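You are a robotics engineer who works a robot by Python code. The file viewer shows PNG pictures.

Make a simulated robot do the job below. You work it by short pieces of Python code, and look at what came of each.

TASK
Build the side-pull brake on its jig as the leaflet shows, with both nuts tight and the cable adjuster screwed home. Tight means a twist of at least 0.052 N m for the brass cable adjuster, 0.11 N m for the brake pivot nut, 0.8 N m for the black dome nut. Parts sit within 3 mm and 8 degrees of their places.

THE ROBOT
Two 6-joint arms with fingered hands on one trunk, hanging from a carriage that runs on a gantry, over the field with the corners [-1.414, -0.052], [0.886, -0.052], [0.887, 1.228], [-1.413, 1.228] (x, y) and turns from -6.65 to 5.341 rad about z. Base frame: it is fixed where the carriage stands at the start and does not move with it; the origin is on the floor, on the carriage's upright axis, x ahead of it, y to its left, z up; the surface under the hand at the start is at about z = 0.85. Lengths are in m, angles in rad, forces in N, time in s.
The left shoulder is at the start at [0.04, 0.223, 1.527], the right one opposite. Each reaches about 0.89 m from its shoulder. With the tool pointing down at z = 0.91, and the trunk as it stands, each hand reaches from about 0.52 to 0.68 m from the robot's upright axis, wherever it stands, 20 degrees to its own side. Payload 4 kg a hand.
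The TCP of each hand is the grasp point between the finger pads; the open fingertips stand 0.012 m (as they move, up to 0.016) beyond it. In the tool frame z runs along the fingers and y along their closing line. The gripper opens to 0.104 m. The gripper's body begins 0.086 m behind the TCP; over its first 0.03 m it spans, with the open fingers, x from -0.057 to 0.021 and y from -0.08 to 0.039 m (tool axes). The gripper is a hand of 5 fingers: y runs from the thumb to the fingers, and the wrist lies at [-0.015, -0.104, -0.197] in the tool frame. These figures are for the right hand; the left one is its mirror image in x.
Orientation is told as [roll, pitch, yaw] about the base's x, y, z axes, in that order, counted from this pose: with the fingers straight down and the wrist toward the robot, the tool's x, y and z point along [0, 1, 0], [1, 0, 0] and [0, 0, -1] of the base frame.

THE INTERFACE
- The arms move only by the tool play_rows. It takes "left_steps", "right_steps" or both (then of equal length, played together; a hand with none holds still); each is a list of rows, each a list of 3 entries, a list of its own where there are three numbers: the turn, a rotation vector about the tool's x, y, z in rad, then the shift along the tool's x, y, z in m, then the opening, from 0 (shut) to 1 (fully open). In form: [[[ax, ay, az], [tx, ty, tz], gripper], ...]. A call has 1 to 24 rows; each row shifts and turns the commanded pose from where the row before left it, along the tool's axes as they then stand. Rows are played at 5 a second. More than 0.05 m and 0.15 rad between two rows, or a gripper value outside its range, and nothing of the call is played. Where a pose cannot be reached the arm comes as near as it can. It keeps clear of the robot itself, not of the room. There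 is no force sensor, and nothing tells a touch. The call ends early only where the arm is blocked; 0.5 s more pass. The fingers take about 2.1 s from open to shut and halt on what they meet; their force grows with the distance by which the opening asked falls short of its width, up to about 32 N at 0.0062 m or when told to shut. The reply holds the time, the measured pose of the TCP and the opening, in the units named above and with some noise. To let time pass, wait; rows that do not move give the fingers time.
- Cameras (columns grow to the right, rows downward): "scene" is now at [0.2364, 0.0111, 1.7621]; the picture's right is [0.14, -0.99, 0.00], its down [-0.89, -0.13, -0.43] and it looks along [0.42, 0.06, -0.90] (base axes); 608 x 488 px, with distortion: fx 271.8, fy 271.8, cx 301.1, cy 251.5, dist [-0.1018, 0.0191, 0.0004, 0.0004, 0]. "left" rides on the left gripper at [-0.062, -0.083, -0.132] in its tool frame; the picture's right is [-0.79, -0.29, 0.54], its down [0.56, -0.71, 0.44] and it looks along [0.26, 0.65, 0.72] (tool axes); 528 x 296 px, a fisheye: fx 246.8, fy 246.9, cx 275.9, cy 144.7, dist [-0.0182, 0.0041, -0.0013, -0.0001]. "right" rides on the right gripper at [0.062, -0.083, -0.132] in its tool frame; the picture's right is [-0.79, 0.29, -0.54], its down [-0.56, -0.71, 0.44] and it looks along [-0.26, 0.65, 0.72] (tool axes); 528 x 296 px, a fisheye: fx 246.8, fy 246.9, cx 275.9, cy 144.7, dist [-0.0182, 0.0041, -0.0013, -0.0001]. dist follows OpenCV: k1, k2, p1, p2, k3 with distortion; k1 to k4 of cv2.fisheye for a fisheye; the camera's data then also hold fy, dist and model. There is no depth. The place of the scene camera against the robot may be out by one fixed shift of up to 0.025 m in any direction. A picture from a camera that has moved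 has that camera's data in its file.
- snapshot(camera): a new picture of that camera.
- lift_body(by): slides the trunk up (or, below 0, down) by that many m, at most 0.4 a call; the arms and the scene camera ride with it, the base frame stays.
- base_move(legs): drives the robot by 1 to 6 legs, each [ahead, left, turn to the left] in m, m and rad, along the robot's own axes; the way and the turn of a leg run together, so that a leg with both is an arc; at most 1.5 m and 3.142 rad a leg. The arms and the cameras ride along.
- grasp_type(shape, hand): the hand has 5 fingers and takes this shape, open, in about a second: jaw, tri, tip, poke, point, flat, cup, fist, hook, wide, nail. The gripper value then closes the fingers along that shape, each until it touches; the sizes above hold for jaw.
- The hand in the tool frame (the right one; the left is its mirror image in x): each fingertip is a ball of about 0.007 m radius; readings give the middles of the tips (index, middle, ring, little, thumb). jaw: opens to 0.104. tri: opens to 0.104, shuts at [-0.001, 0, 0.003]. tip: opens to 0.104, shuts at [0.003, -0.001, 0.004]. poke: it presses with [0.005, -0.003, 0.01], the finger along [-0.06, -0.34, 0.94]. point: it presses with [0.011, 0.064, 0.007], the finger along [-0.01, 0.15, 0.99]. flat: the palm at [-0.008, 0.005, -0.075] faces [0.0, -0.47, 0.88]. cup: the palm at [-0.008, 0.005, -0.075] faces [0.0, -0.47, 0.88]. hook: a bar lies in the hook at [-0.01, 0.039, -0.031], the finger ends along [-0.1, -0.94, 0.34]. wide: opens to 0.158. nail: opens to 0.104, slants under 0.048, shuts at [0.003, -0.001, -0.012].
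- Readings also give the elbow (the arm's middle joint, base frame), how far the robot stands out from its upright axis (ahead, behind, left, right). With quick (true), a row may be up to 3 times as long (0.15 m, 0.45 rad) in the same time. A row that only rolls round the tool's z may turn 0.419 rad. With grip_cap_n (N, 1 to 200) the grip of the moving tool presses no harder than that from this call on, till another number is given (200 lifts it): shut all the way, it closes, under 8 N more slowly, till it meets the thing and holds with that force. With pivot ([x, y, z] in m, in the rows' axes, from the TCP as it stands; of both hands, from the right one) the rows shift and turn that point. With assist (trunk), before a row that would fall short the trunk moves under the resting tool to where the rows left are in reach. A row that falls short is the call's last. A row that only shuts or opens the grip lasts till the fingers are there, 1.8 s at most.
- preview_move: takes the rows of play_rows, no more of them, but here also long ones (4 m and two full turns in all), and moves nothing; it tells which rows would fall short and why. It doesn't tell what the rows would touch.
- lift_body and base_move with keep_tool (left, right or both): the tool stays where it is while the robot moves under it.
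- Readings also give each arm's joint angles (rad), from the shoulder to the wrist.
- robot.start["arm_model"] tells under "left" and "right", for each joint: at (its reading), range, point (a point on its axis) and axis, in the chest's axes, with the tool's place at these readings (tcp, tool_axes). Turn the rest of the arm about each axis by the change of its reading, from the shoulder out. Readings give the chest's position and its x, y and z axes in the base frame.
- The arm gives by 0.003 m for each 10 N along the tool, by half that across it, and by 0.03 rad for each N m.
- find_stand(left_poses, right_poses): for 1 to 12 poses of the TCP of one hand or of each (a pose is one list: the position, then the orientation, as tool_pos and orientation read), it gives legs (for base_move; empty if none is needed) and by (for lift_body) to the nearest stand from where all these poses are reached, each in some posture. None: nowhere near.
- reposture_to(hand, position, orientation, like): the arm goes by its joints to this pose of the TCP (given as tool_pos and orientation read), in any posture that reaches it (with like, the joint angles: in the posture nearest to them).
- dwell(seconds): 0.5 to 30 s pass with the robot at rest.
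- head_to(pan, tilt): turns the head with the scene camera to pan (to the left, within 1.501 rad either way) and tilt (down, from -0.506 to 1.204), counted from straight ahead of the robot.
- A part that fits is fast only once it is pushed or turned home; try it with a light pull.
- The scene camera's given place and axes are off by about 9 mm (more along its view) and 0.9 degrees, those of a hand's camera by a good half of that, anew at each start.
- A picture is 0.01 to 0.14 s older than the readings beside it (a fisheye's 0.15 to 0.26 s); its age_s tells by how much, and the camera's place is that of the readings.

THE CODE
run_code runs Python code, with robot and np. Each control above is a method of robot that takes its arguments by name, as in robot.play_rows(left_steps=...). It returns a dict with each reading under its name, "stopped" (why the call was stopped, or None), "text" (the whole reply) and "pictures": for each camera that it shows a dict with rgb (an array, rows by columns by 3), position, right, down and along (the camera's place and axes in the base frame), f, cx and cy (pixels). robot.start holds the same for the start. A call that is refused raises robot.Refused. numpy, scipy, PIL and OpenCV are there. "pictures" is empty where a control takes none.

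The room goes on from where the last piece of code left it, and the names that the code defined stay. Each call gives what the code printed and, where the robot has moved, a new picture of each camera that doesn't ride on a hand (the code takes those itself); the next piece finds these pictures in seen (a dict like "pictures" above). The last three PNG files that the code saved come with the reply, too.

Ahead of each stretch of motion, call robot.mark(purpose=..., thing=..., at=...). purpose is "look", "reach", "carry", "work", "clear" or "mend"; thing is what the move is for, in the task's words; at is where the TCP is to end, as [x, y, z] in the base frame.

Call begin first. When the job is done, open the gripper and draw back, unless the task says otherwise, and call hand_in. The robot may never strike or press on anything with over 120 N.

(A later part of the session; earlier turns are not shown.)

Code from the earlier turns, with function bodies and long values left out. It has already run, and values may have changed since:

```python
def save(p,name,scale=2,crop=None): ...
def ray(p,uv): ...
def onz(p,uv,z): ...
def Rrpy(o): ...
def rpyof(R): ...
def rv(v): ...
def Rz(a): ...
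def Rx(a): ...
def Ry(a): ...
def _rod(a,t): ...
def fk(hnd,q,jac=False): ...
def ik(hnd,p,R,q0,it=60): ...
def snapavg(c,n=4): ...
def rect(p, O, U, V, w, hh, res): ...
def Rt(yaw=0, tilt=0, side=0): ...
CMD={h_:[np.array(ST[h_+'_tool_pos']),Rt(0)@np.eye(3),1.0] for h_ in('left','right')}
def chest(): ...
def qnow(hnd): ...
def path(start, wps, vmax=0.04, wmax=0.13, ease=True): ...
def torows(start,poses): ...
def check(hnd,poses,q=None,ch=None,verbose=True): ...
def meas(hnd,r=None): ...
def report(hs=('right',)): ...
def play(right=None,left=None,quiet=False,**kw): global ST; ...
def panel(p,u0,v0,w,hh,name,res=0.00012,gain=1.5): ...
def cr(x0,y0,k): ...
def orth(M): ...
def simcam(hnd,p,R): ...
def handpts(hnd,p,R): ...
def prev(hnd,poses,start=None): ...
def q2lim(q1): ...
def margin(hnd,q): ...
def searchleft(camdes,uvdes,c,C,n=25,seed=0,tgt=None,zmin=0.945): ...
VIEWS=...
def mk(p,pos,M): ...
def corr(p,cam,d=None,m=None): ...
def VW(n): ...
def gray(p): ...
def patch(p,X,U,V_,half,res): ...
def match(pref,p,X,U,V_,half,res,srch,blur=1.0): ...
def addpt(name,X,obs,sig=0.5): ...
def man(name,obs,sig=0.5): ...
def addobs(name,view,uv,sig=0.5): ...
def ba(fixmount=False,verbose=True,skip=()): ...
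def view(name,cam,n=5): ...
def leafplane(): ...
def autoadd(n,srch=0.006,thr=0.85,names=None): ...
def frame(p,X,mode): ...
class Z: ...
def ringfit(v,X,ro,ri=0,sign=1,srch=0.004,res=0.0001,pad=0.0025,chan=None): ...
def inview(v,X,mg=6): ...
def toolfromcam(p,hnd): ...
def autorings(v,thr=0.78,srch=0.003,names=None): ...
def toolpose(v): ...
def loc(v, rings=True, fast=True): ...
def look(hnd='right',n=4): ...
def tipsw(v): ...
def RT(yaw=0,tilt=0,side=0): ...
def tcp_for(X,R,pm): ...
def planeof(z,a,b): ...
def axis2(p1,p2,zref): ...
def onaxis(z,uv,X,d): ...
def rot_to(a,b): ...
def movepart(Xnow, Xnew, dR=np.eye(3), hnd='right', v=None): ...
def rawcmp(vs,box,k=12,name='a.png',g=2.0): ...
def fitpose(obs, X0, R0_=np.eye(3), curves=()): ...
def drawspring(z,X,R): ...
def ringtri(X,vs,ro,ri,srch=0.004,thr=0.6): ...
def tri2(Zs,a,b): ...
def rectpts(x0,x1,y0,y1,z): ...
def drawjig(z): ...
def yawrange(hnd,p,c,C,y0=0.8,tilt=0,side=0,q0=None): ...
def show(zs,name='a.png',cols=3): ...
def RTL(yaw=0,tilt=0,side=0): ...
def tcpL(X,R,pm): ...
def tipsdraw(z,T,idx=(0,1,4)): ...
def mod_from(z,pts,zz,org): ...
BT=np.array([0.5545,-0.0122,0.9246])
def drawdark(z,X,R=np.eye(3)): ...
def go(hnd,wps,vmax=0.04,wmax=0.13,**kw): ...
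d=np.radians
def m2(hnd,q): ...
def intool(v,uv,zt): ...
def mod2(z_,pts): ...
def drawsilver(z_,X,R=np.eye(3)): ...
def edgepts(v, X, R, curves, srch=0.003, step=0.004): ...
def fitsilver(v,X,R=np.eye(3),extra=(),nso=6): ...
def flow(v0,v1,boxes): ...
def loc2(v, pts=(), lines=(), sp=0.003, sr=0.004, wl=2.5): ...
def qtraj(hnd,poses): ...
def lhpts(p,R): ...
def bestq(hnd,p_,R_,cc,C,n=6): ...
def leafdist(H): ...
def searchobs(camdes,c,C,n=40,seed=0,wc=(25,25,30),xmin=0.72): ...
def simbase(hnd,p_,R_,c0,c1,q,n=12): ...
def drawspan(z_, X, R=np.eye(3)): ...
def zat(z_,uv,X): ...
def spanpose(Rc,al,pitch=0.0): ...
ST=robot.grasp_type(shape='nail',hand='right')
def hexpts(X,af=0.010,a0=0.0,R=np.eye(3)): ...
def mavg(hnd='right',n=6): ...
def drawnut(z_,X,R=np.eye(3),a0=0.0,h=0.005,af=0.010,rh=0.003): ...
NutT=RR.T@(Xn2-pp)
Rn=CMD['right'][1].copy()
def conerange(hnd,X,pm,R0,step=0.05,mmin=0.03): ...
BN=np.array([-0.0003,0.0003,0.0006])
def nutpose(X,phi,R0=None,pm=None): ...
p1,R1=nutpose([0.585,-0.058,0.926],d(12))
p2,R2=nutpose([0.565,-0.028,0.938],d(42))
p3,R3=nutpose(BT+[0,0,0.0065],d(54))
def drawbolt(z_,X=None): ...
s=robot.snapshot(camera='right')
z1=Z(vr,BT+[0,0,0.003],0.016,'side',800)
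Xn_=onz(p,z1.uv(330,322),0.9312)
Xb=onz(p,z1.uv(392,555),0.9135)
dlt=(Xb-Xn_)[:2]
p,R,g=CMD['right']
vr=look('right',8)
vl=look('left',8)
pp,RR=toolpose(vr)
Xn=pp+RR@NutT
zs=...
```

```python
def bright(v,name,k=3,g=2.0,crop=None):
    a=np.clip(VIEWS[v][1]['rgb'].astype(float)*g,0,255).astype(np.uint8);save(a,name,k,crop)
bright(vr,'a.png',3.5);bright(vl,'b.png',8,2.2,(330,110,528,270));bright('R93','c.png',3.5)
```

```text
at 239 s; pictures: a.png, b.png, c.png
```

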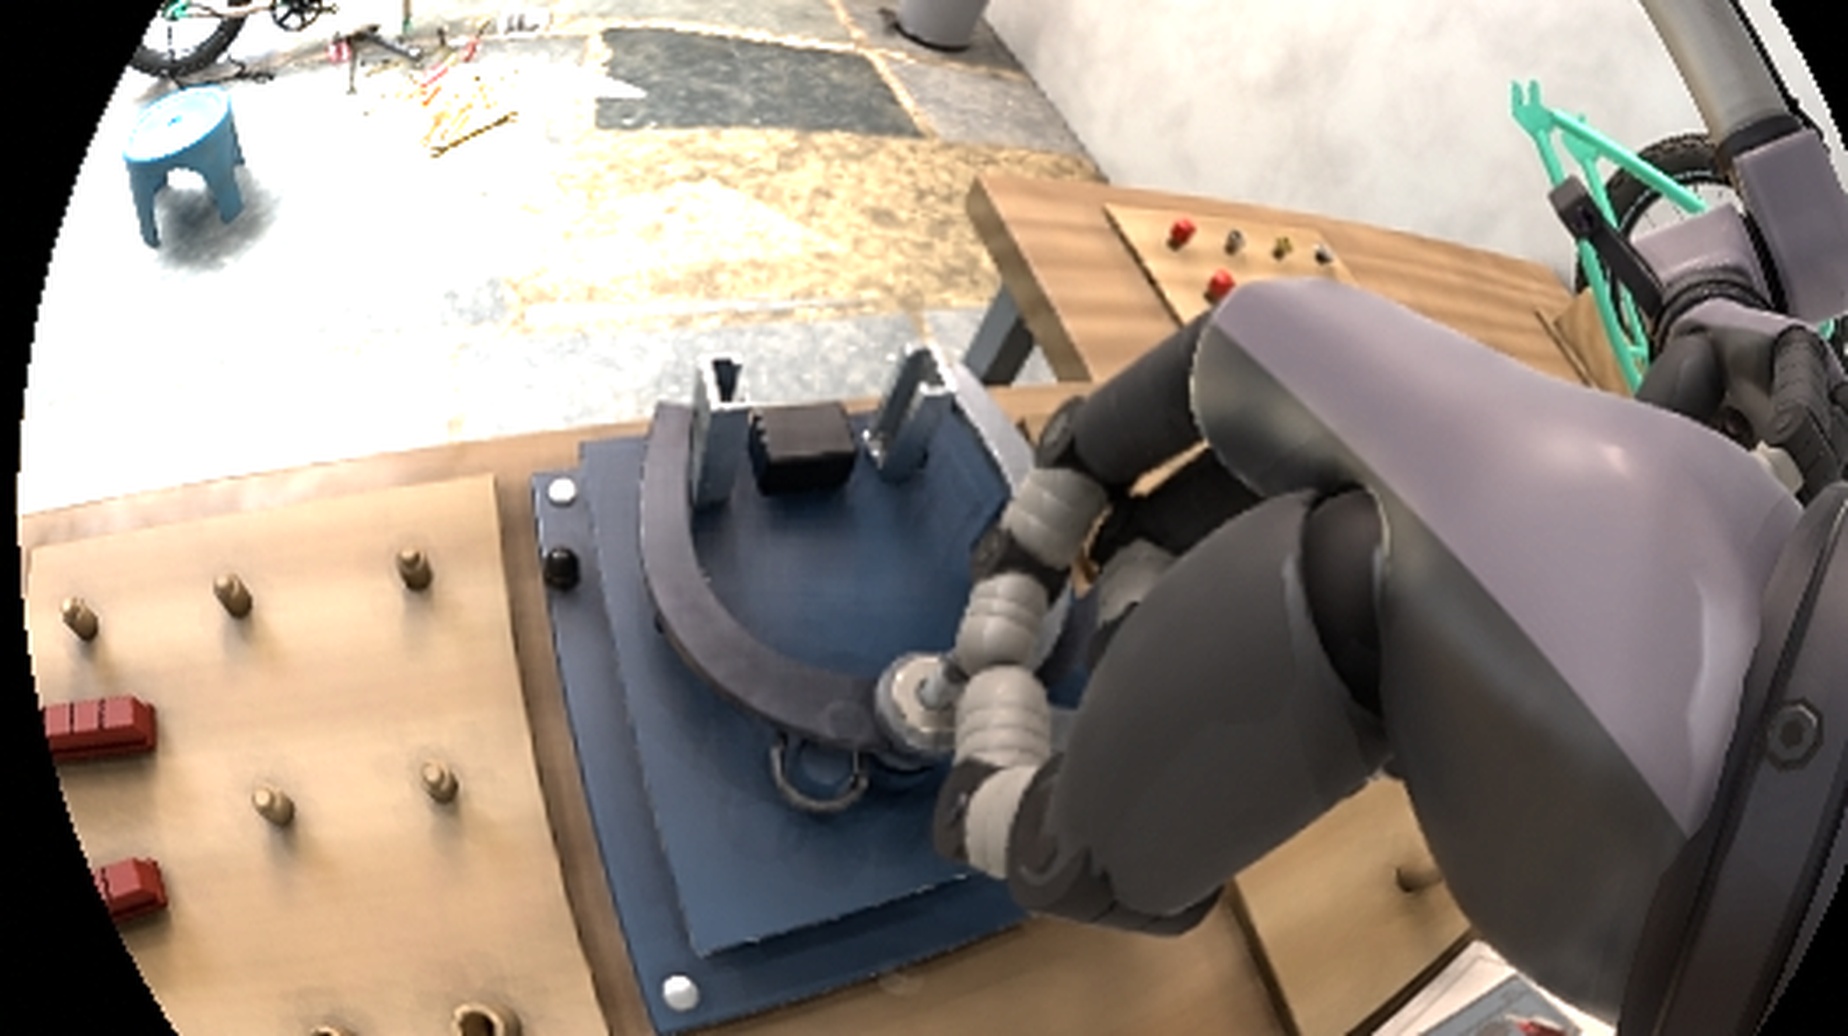

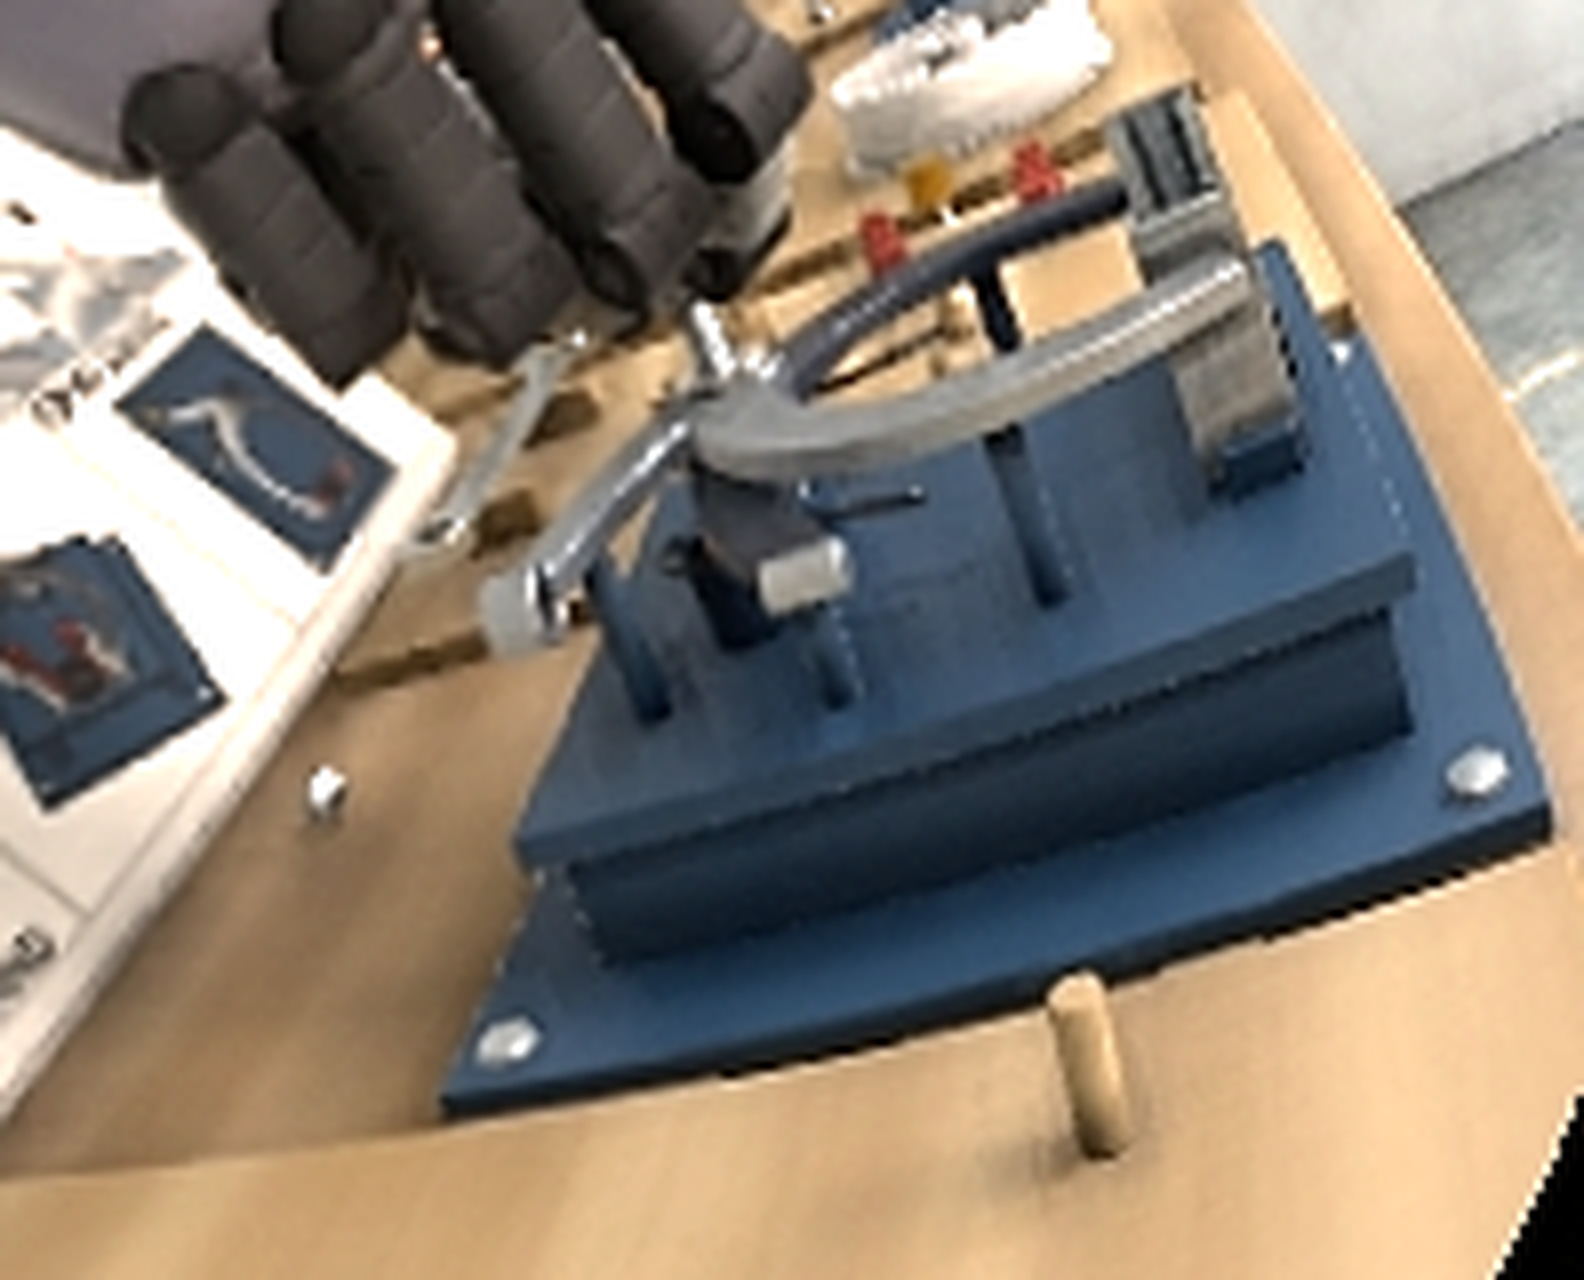

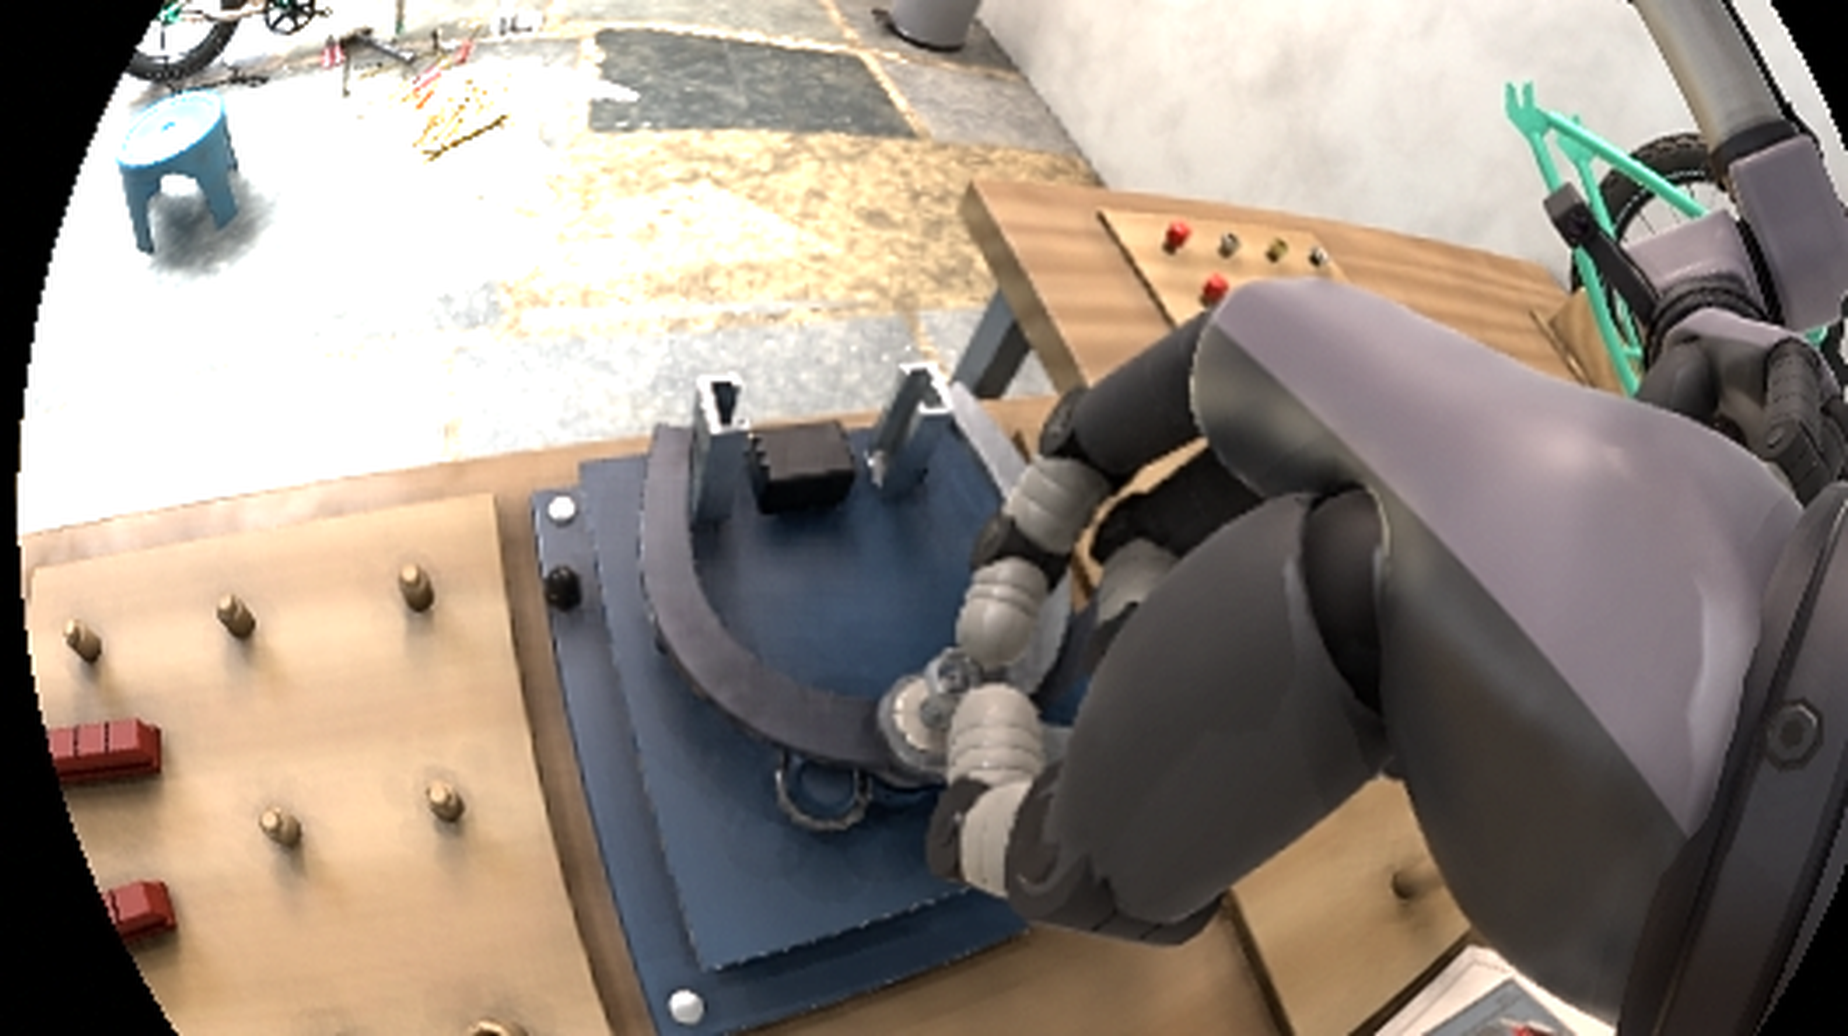

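```python
vl=look('left',10);vr=look('right',6)
view('S20','scene',8) if 'S20' not in VIEWS else None
X=onz(VW(vl),(370.6,208.8),0.849);print(X)
zs=[Z(vl,X,0.03,'side',800),Z('L91',X,0.03,'side',800),Z(vr,X,0.05,'top',800),Z('S20',X,0.08,'top',800)]
show(zs,cols=2)
```

```text
L92 leaf 51 ['scr_bl'] delta [-0.7  0.1 -0.4 -0.3 -0.2  0.6] tool-cmd [ 1.3 -0.4 -0.1] [8.  0.6 4.2]
R95 leaf 0 ['scr_br', 'scr_fr'] delta [ 0.5  1.3  0.9 -0.8  0.5 -0.3] tool-cmd [-0.4  1.   0.3] [-2.5 -0.8  1.4]
[ 0.5235 -0.128   0.849 ]
at 239 s; pictures: a.png
```

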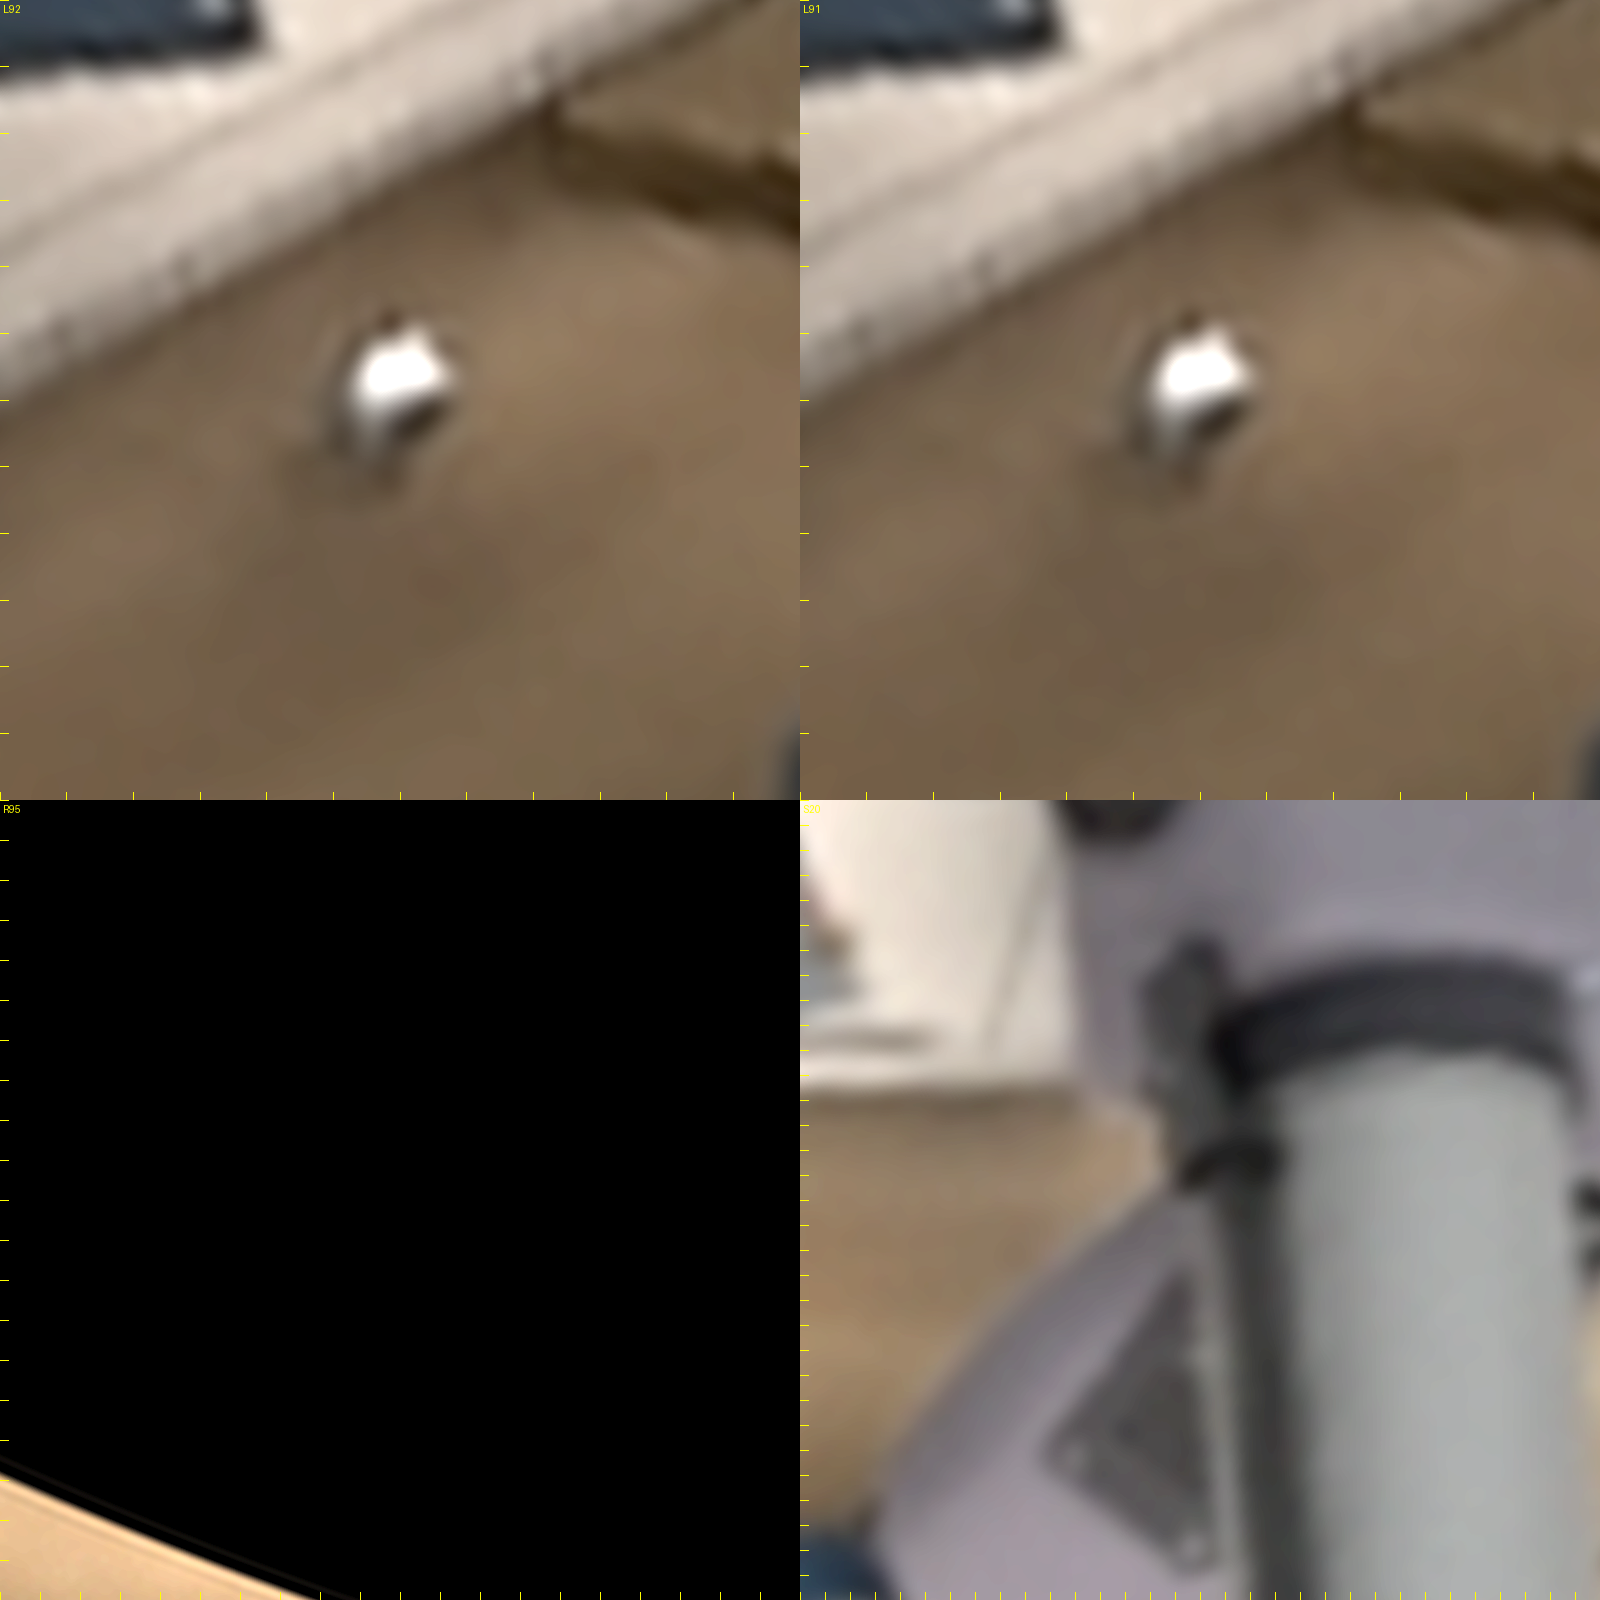

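```python
robot.mark(purpose='mend',thing='brake pivot nut',at=[0.5235,-0.128,0.85])
p,R,g=CMD['right']
wps=[(p+[0,-0.004,0.014],R,0.1,0.02),([0.535,-0.07,0.935],RT(d(85)),0.22),([0.505,-0.105,0.905],RT(d(30)),0.22)]
ps=path(CMD['right'],wps);check('right',ps);print(min(leafdist(handpts('right',a,b))[0].min() for a,b,_ in ps))
go('right',wps,grip_cap_n=5)
vr=look('right',8);vl=look('left',8)
X=np.array([0.5235,-0.128,0.849])
zs=[Z(vr,X,0.025,'side',800),Z(vl,X,0.025,'side',800)]
show(zs,cols=2);bright(vr,'b.png',3.5,1.6)
```

```text
check right n 17 err 0.0026 margin 0.00 jump 0.13 q [-0.09  0.2   1.48  0.62 -0.86 -0.73]
0.032253209401814
NOTE ["right joints allow a turn about the tool's z of: [3.316, -2.443]"]
right t 242.7 cmd [ 0.505 -0.105  0.905] meas-cmd mm [ 0.3 -0.4  0.4] rot mrad [-5. -4.  0.] w 0.0219 chest z 1.5494 stopped None
R96 leaf 31 [] delta [ 2.5 -4.9  0.7  0.8 -0.9 -0.7] tool-cmd [ 1.6 -0.5 -0.7] [-2.2 -8.2 -1. ]
L93 leaf 36 ['scr_bl'] delta [-0.3  0.1 -0.2 -0.3 -0.2  0.4] tool-cmd [ 1.2 -0.6 -0.2] [8.4 0.9 4.4]
at 243 s; pictures: scene, a.png, b.png
```

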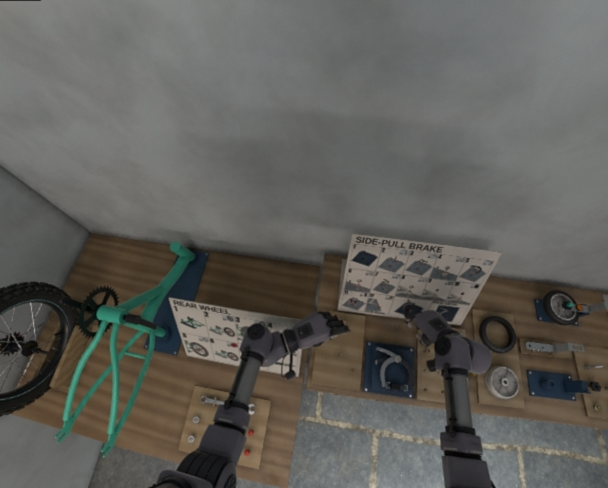

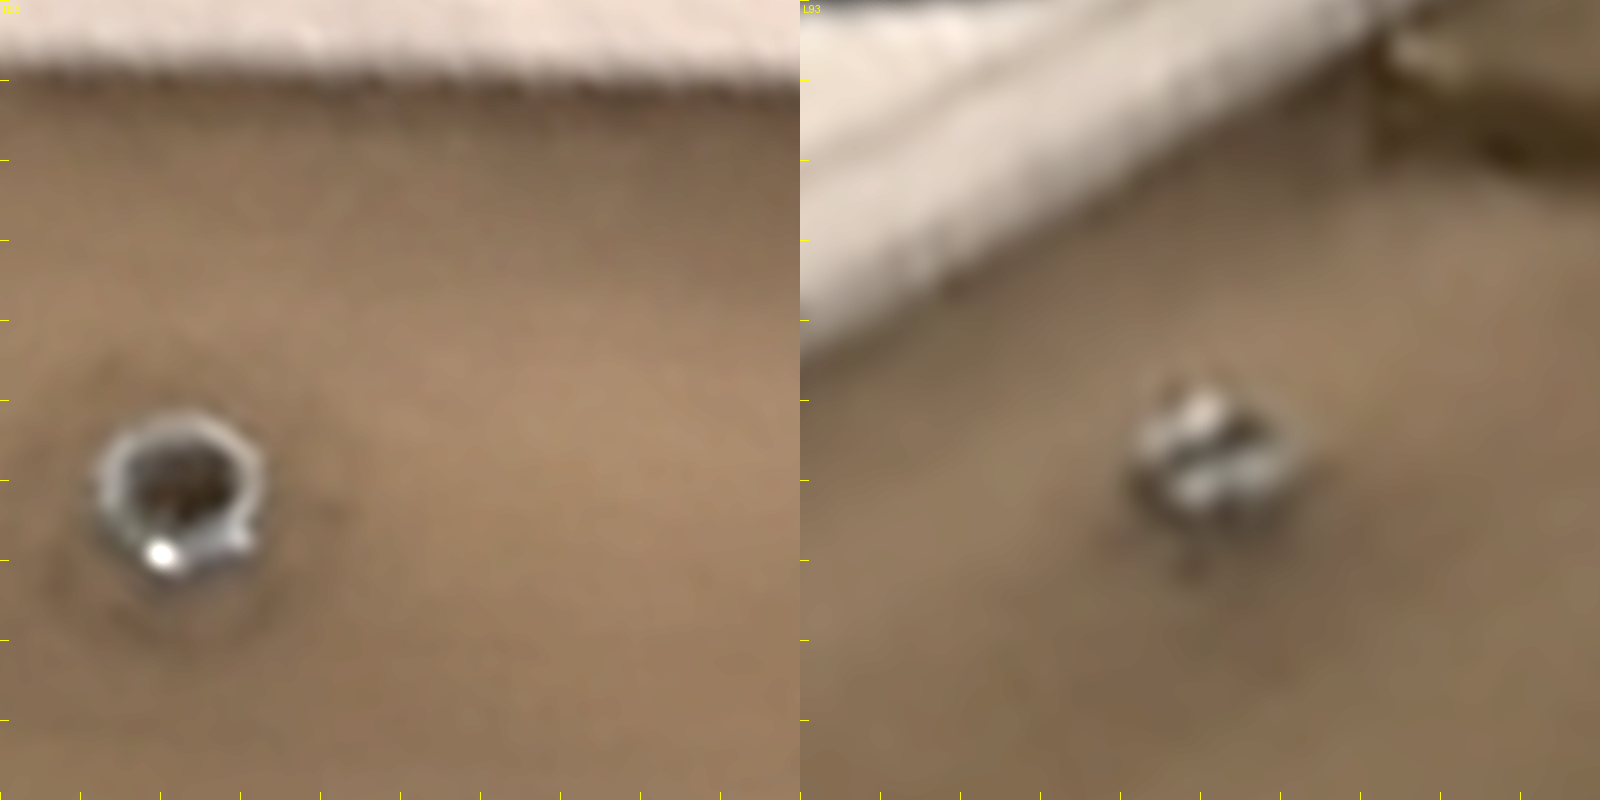

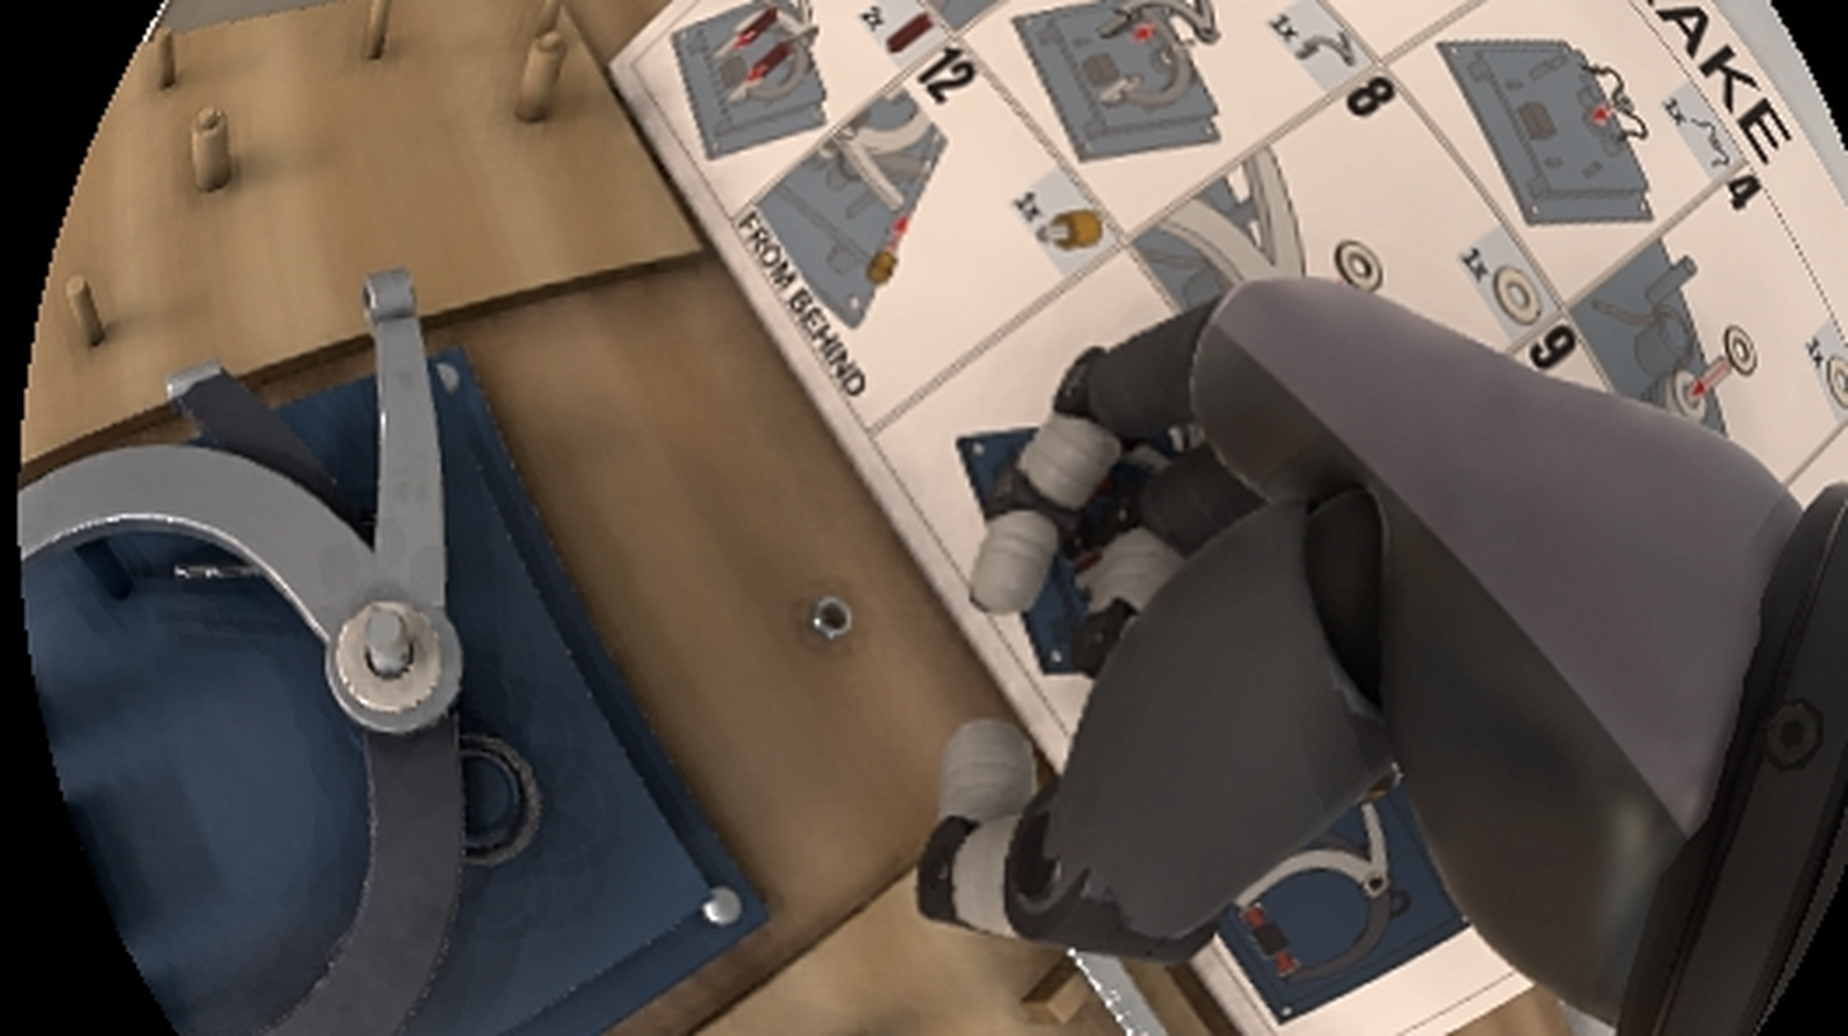

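```python
autorings(vr,0.6,0.004);loc2(vr)
Xt=tri2(zs,(180,482),(1222,445))
NUT=onz(VW(vr),zs[0].uv(180,484),0.851);print(NUT)
z1=Z(vr,NUT,0.012,'top',800);z2=Z(vr,NUT,0.012,'top',800);z2.line(hexpts(NUT,0.010,d(45)))
show([z1,z2],cols=2)
print(VW(vr)['position'])
```

```text
R96 res {'scr_br': [0.0, 0.2]} [] lf rms 0.3
delta [ 4.  -5.5  2.2  0.4 -1.1 -0.4] tool-cmd [ 1.4 -0.5 -0.6] [-0.7 -8.8  0.6]
tri [ 0.5364 -0.1189  0.8524] [array([-0.2,  0.2]), array([-0.1, -0. ])]
[ 0.5364 -0.1199  0.851 ]
[ 0.5174 -0.0027  1.0358]
at 243 s; pictures: a.png
```

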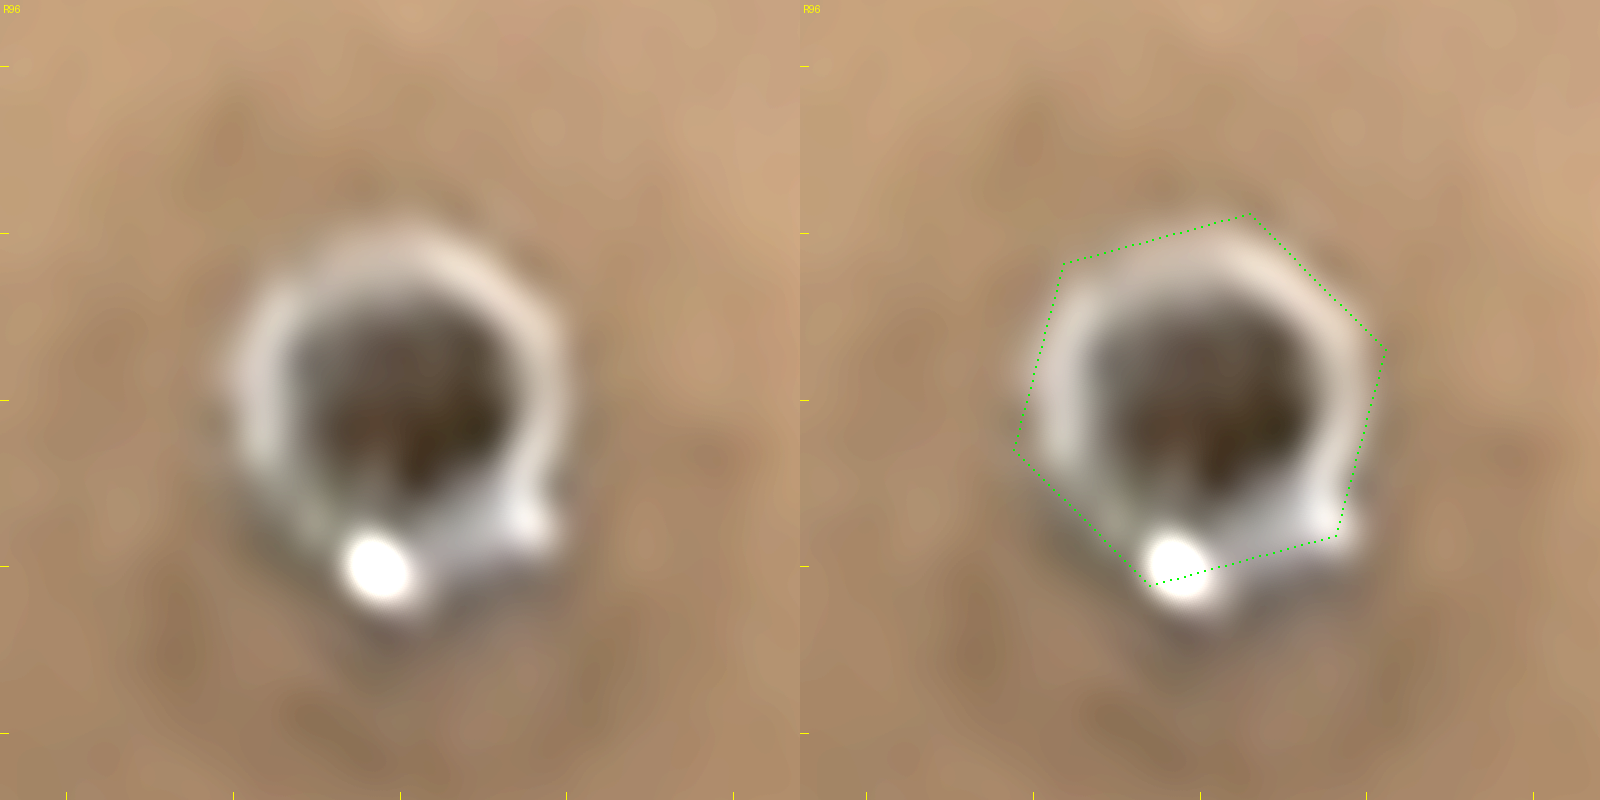

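```python
za=Z(vr,[0.536,-0.16,0.855],0.025,'side',650);zb=Z(vl,[0.536,-0.16,0.855],0.025,'side',650)
for z_ in (za,zb):
    z_.line(np.array([[0.5,-0.158,0.8466],[0.58,-0.158,0.8466]]),(0,255,0));z_.line(np.array([[0.5,-0.158,0.855],[0.58,-0.158,0.855]]),(255,0,0));z_.line(np.array([[0.5,-0.1727,0.86],[0.58,-0.1727,0.86]]),(0,0,255))
pp,RR=toolpose(vr)
zc=Z(vl,pp+[0,0,0.03],0.06,'side',650);T=tipsw(vr);tipsdraw(zc,T,(0,1,2,3,4))
for yy in (0.02,0.03,0.04,0.05):zc.line(pp+np.array([[0.008,yy,0],[0.008,yy,-0.06]])@RR.T,(255,0,0))
for zz in (0,-0.01,-0.02,-0.03,-0.04):zc.line(pp+np.array([[0.008,0.02,zz],[0.008,0.05,zz]])@RR.T,(255,0,0))
show([za,zb,zc])
```

```text
at 243 s; pictures: a.png
```

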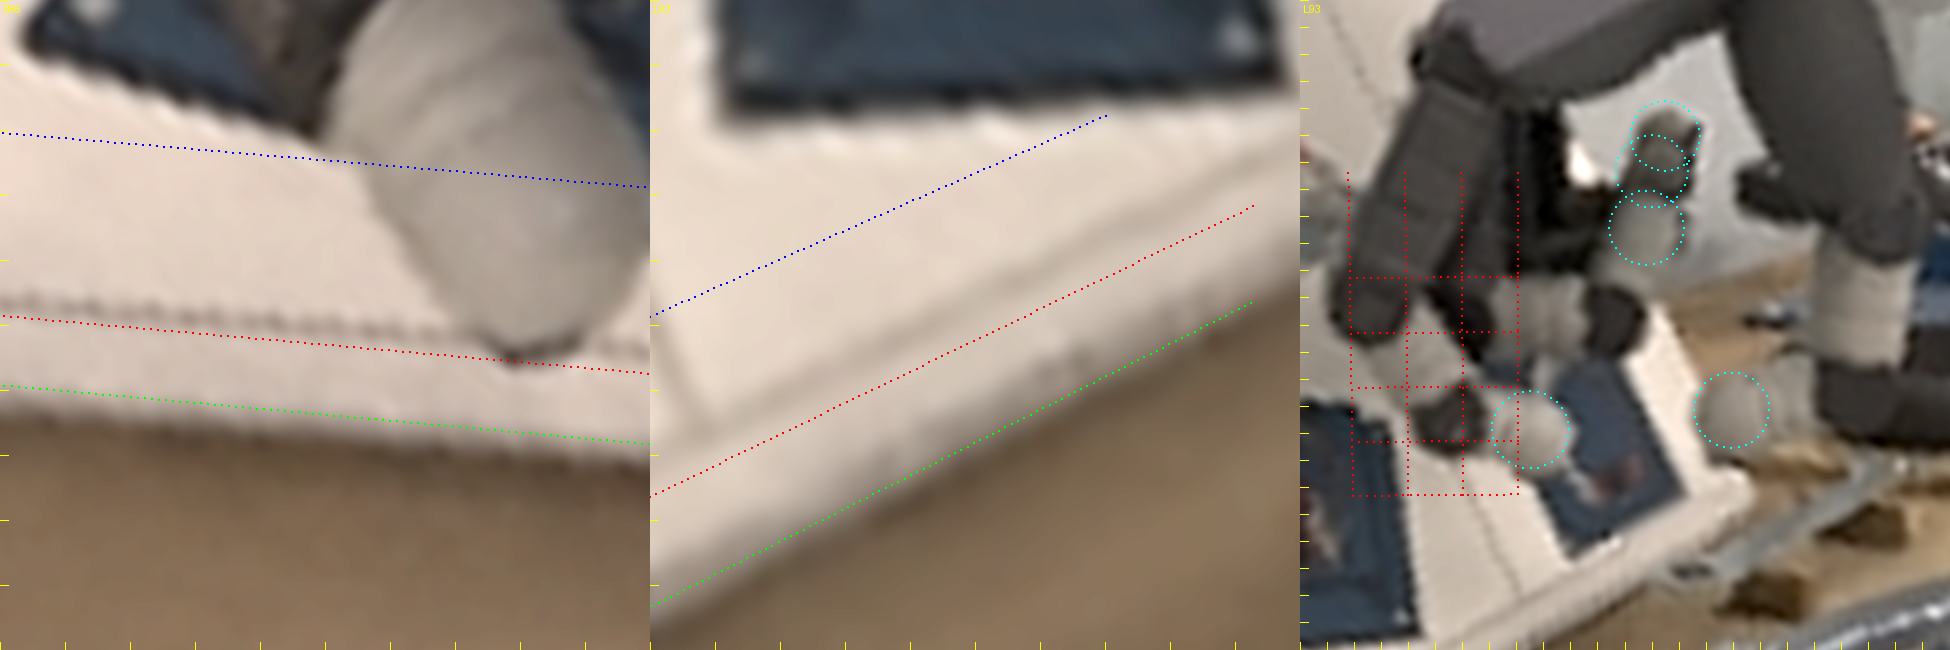

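```python
pp,RR=toolpose('R93');p=VW('L90');o=RR.T@(p['position']-pp)
for nm,uv,xt in [('little PIP',(1118/3,437/3),-0.049),('little MCP',(1062/3,362/3),-0.049),('ring PIP',(1175/3,436/3),-0.031),('mid PIP',(1232/3,405/3),-0.012)]:
    dd=RR.T@ray(p,uv);print(nm,o+dd*(xt-o[0])/dd[0])
CUR=np.array([[-0.049,0.012,-0.045],[-0.031,0.02,-0.038]])
```

```text
little PIP [-0.049   0.0103 -0.0429]
little MCP [-0.049   0.012  -0.0759]
ring PIP [-0.031   0.0109 -0.028 ]
mid PIP [-0.012   0.0251 -0.0251]
at 243 s; pictures: none, as the robot has not moved
```

```python
NUT=np.array([0.5364,-0.1195,0.851])
Rn=Rx(d(-3))@RT(d(76),d(3))
PMN=np.array([0.0036,-0.003,-0.003])
pg=np.array([NUT[0],NUT[1],0.8466])-Rn@PMN-np.array([0,-0.0004,0.0005]);print(pg)
robot.mark(purpose='mend',thing='brake pivot nut',at=pg.round(4).tolist())
go('right',[(pg+[0,0.008,0.035],Rn,0.22,0.02),(pg+[0,0.001,0.012],Rn,0.22,0.012),(pg+[0,0,0.006],Rn,0.22,0.006)])
def nutview(v,X,z,half=0.016):
    # the nut against the line of the tips, in the tool frame
    z_=Z(v,X,half,'top',800);return z_
vr=look('right',8);vl=look('left',8)
pp,RR=toolpose(vr);Pp=pp+RR@PMN;print('pinch point',Pp,mavg())
T=tipsw(vr);print(T[[0,4]])
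z1=Z(vr,NUT,0.02,'top',800);z1.line(hexpts(NUT,0.01,d(53)));z1.line(np.array([[T[0][0],T[0][1],0.851],[T[4][0],T[4][1],0.851]]),(255,0,0))
z2=Z(vl,NUT+[0,0,0.01],0.04,'side',800);z2.line(hexpts(NUT,0.01,d(53)));tipsdraw(z2,T,(0,4))
show([z1,z2],cols=2);bright(vl,'b.png',8,1.6,(310,120,470,250))
```

```text
[ 0.5386 -0.1235  0.8435]
NOTE ["right joints allow a turn about the tool's z of: [1.396, -0.349]"]
right t 245.6 cmd [ 0.5386 -0.1235  0.8495] meas-cmd mm [2.  0.7 1.8] rot mrad [-10.  -5.   2.] w 0.0219 chest z 1.5495 stopped None
R97 leaf 23 ['scr_bl', 'scr_br'] delta [ 1.7  1.7 -1.5 -0.2  1.1 -1.3] tool-cmd [ 0.2  1.4 -0.4] [-7.3 -1.8  0.1]
L94 leaf 16 ['scr_bl'] delta [-0.1  1.1 -0.4 -0.6 -0.1  0.6] tool-cmd [ 0.8 -0.1 -0.1] [8.8 1.8 4.2]
pinch point [ 0.5366 -0.1177  0.8517] (array([0.7295, 0.239 , 1.1554]), array([-9.0518, -3.5435,  1.5751]))
[[ 0.5573 -0.1178  0.8618]
 [ 0.519  -0.1161  0.8616]]
at 246 s; pictures: scene, a.png, b.png
```

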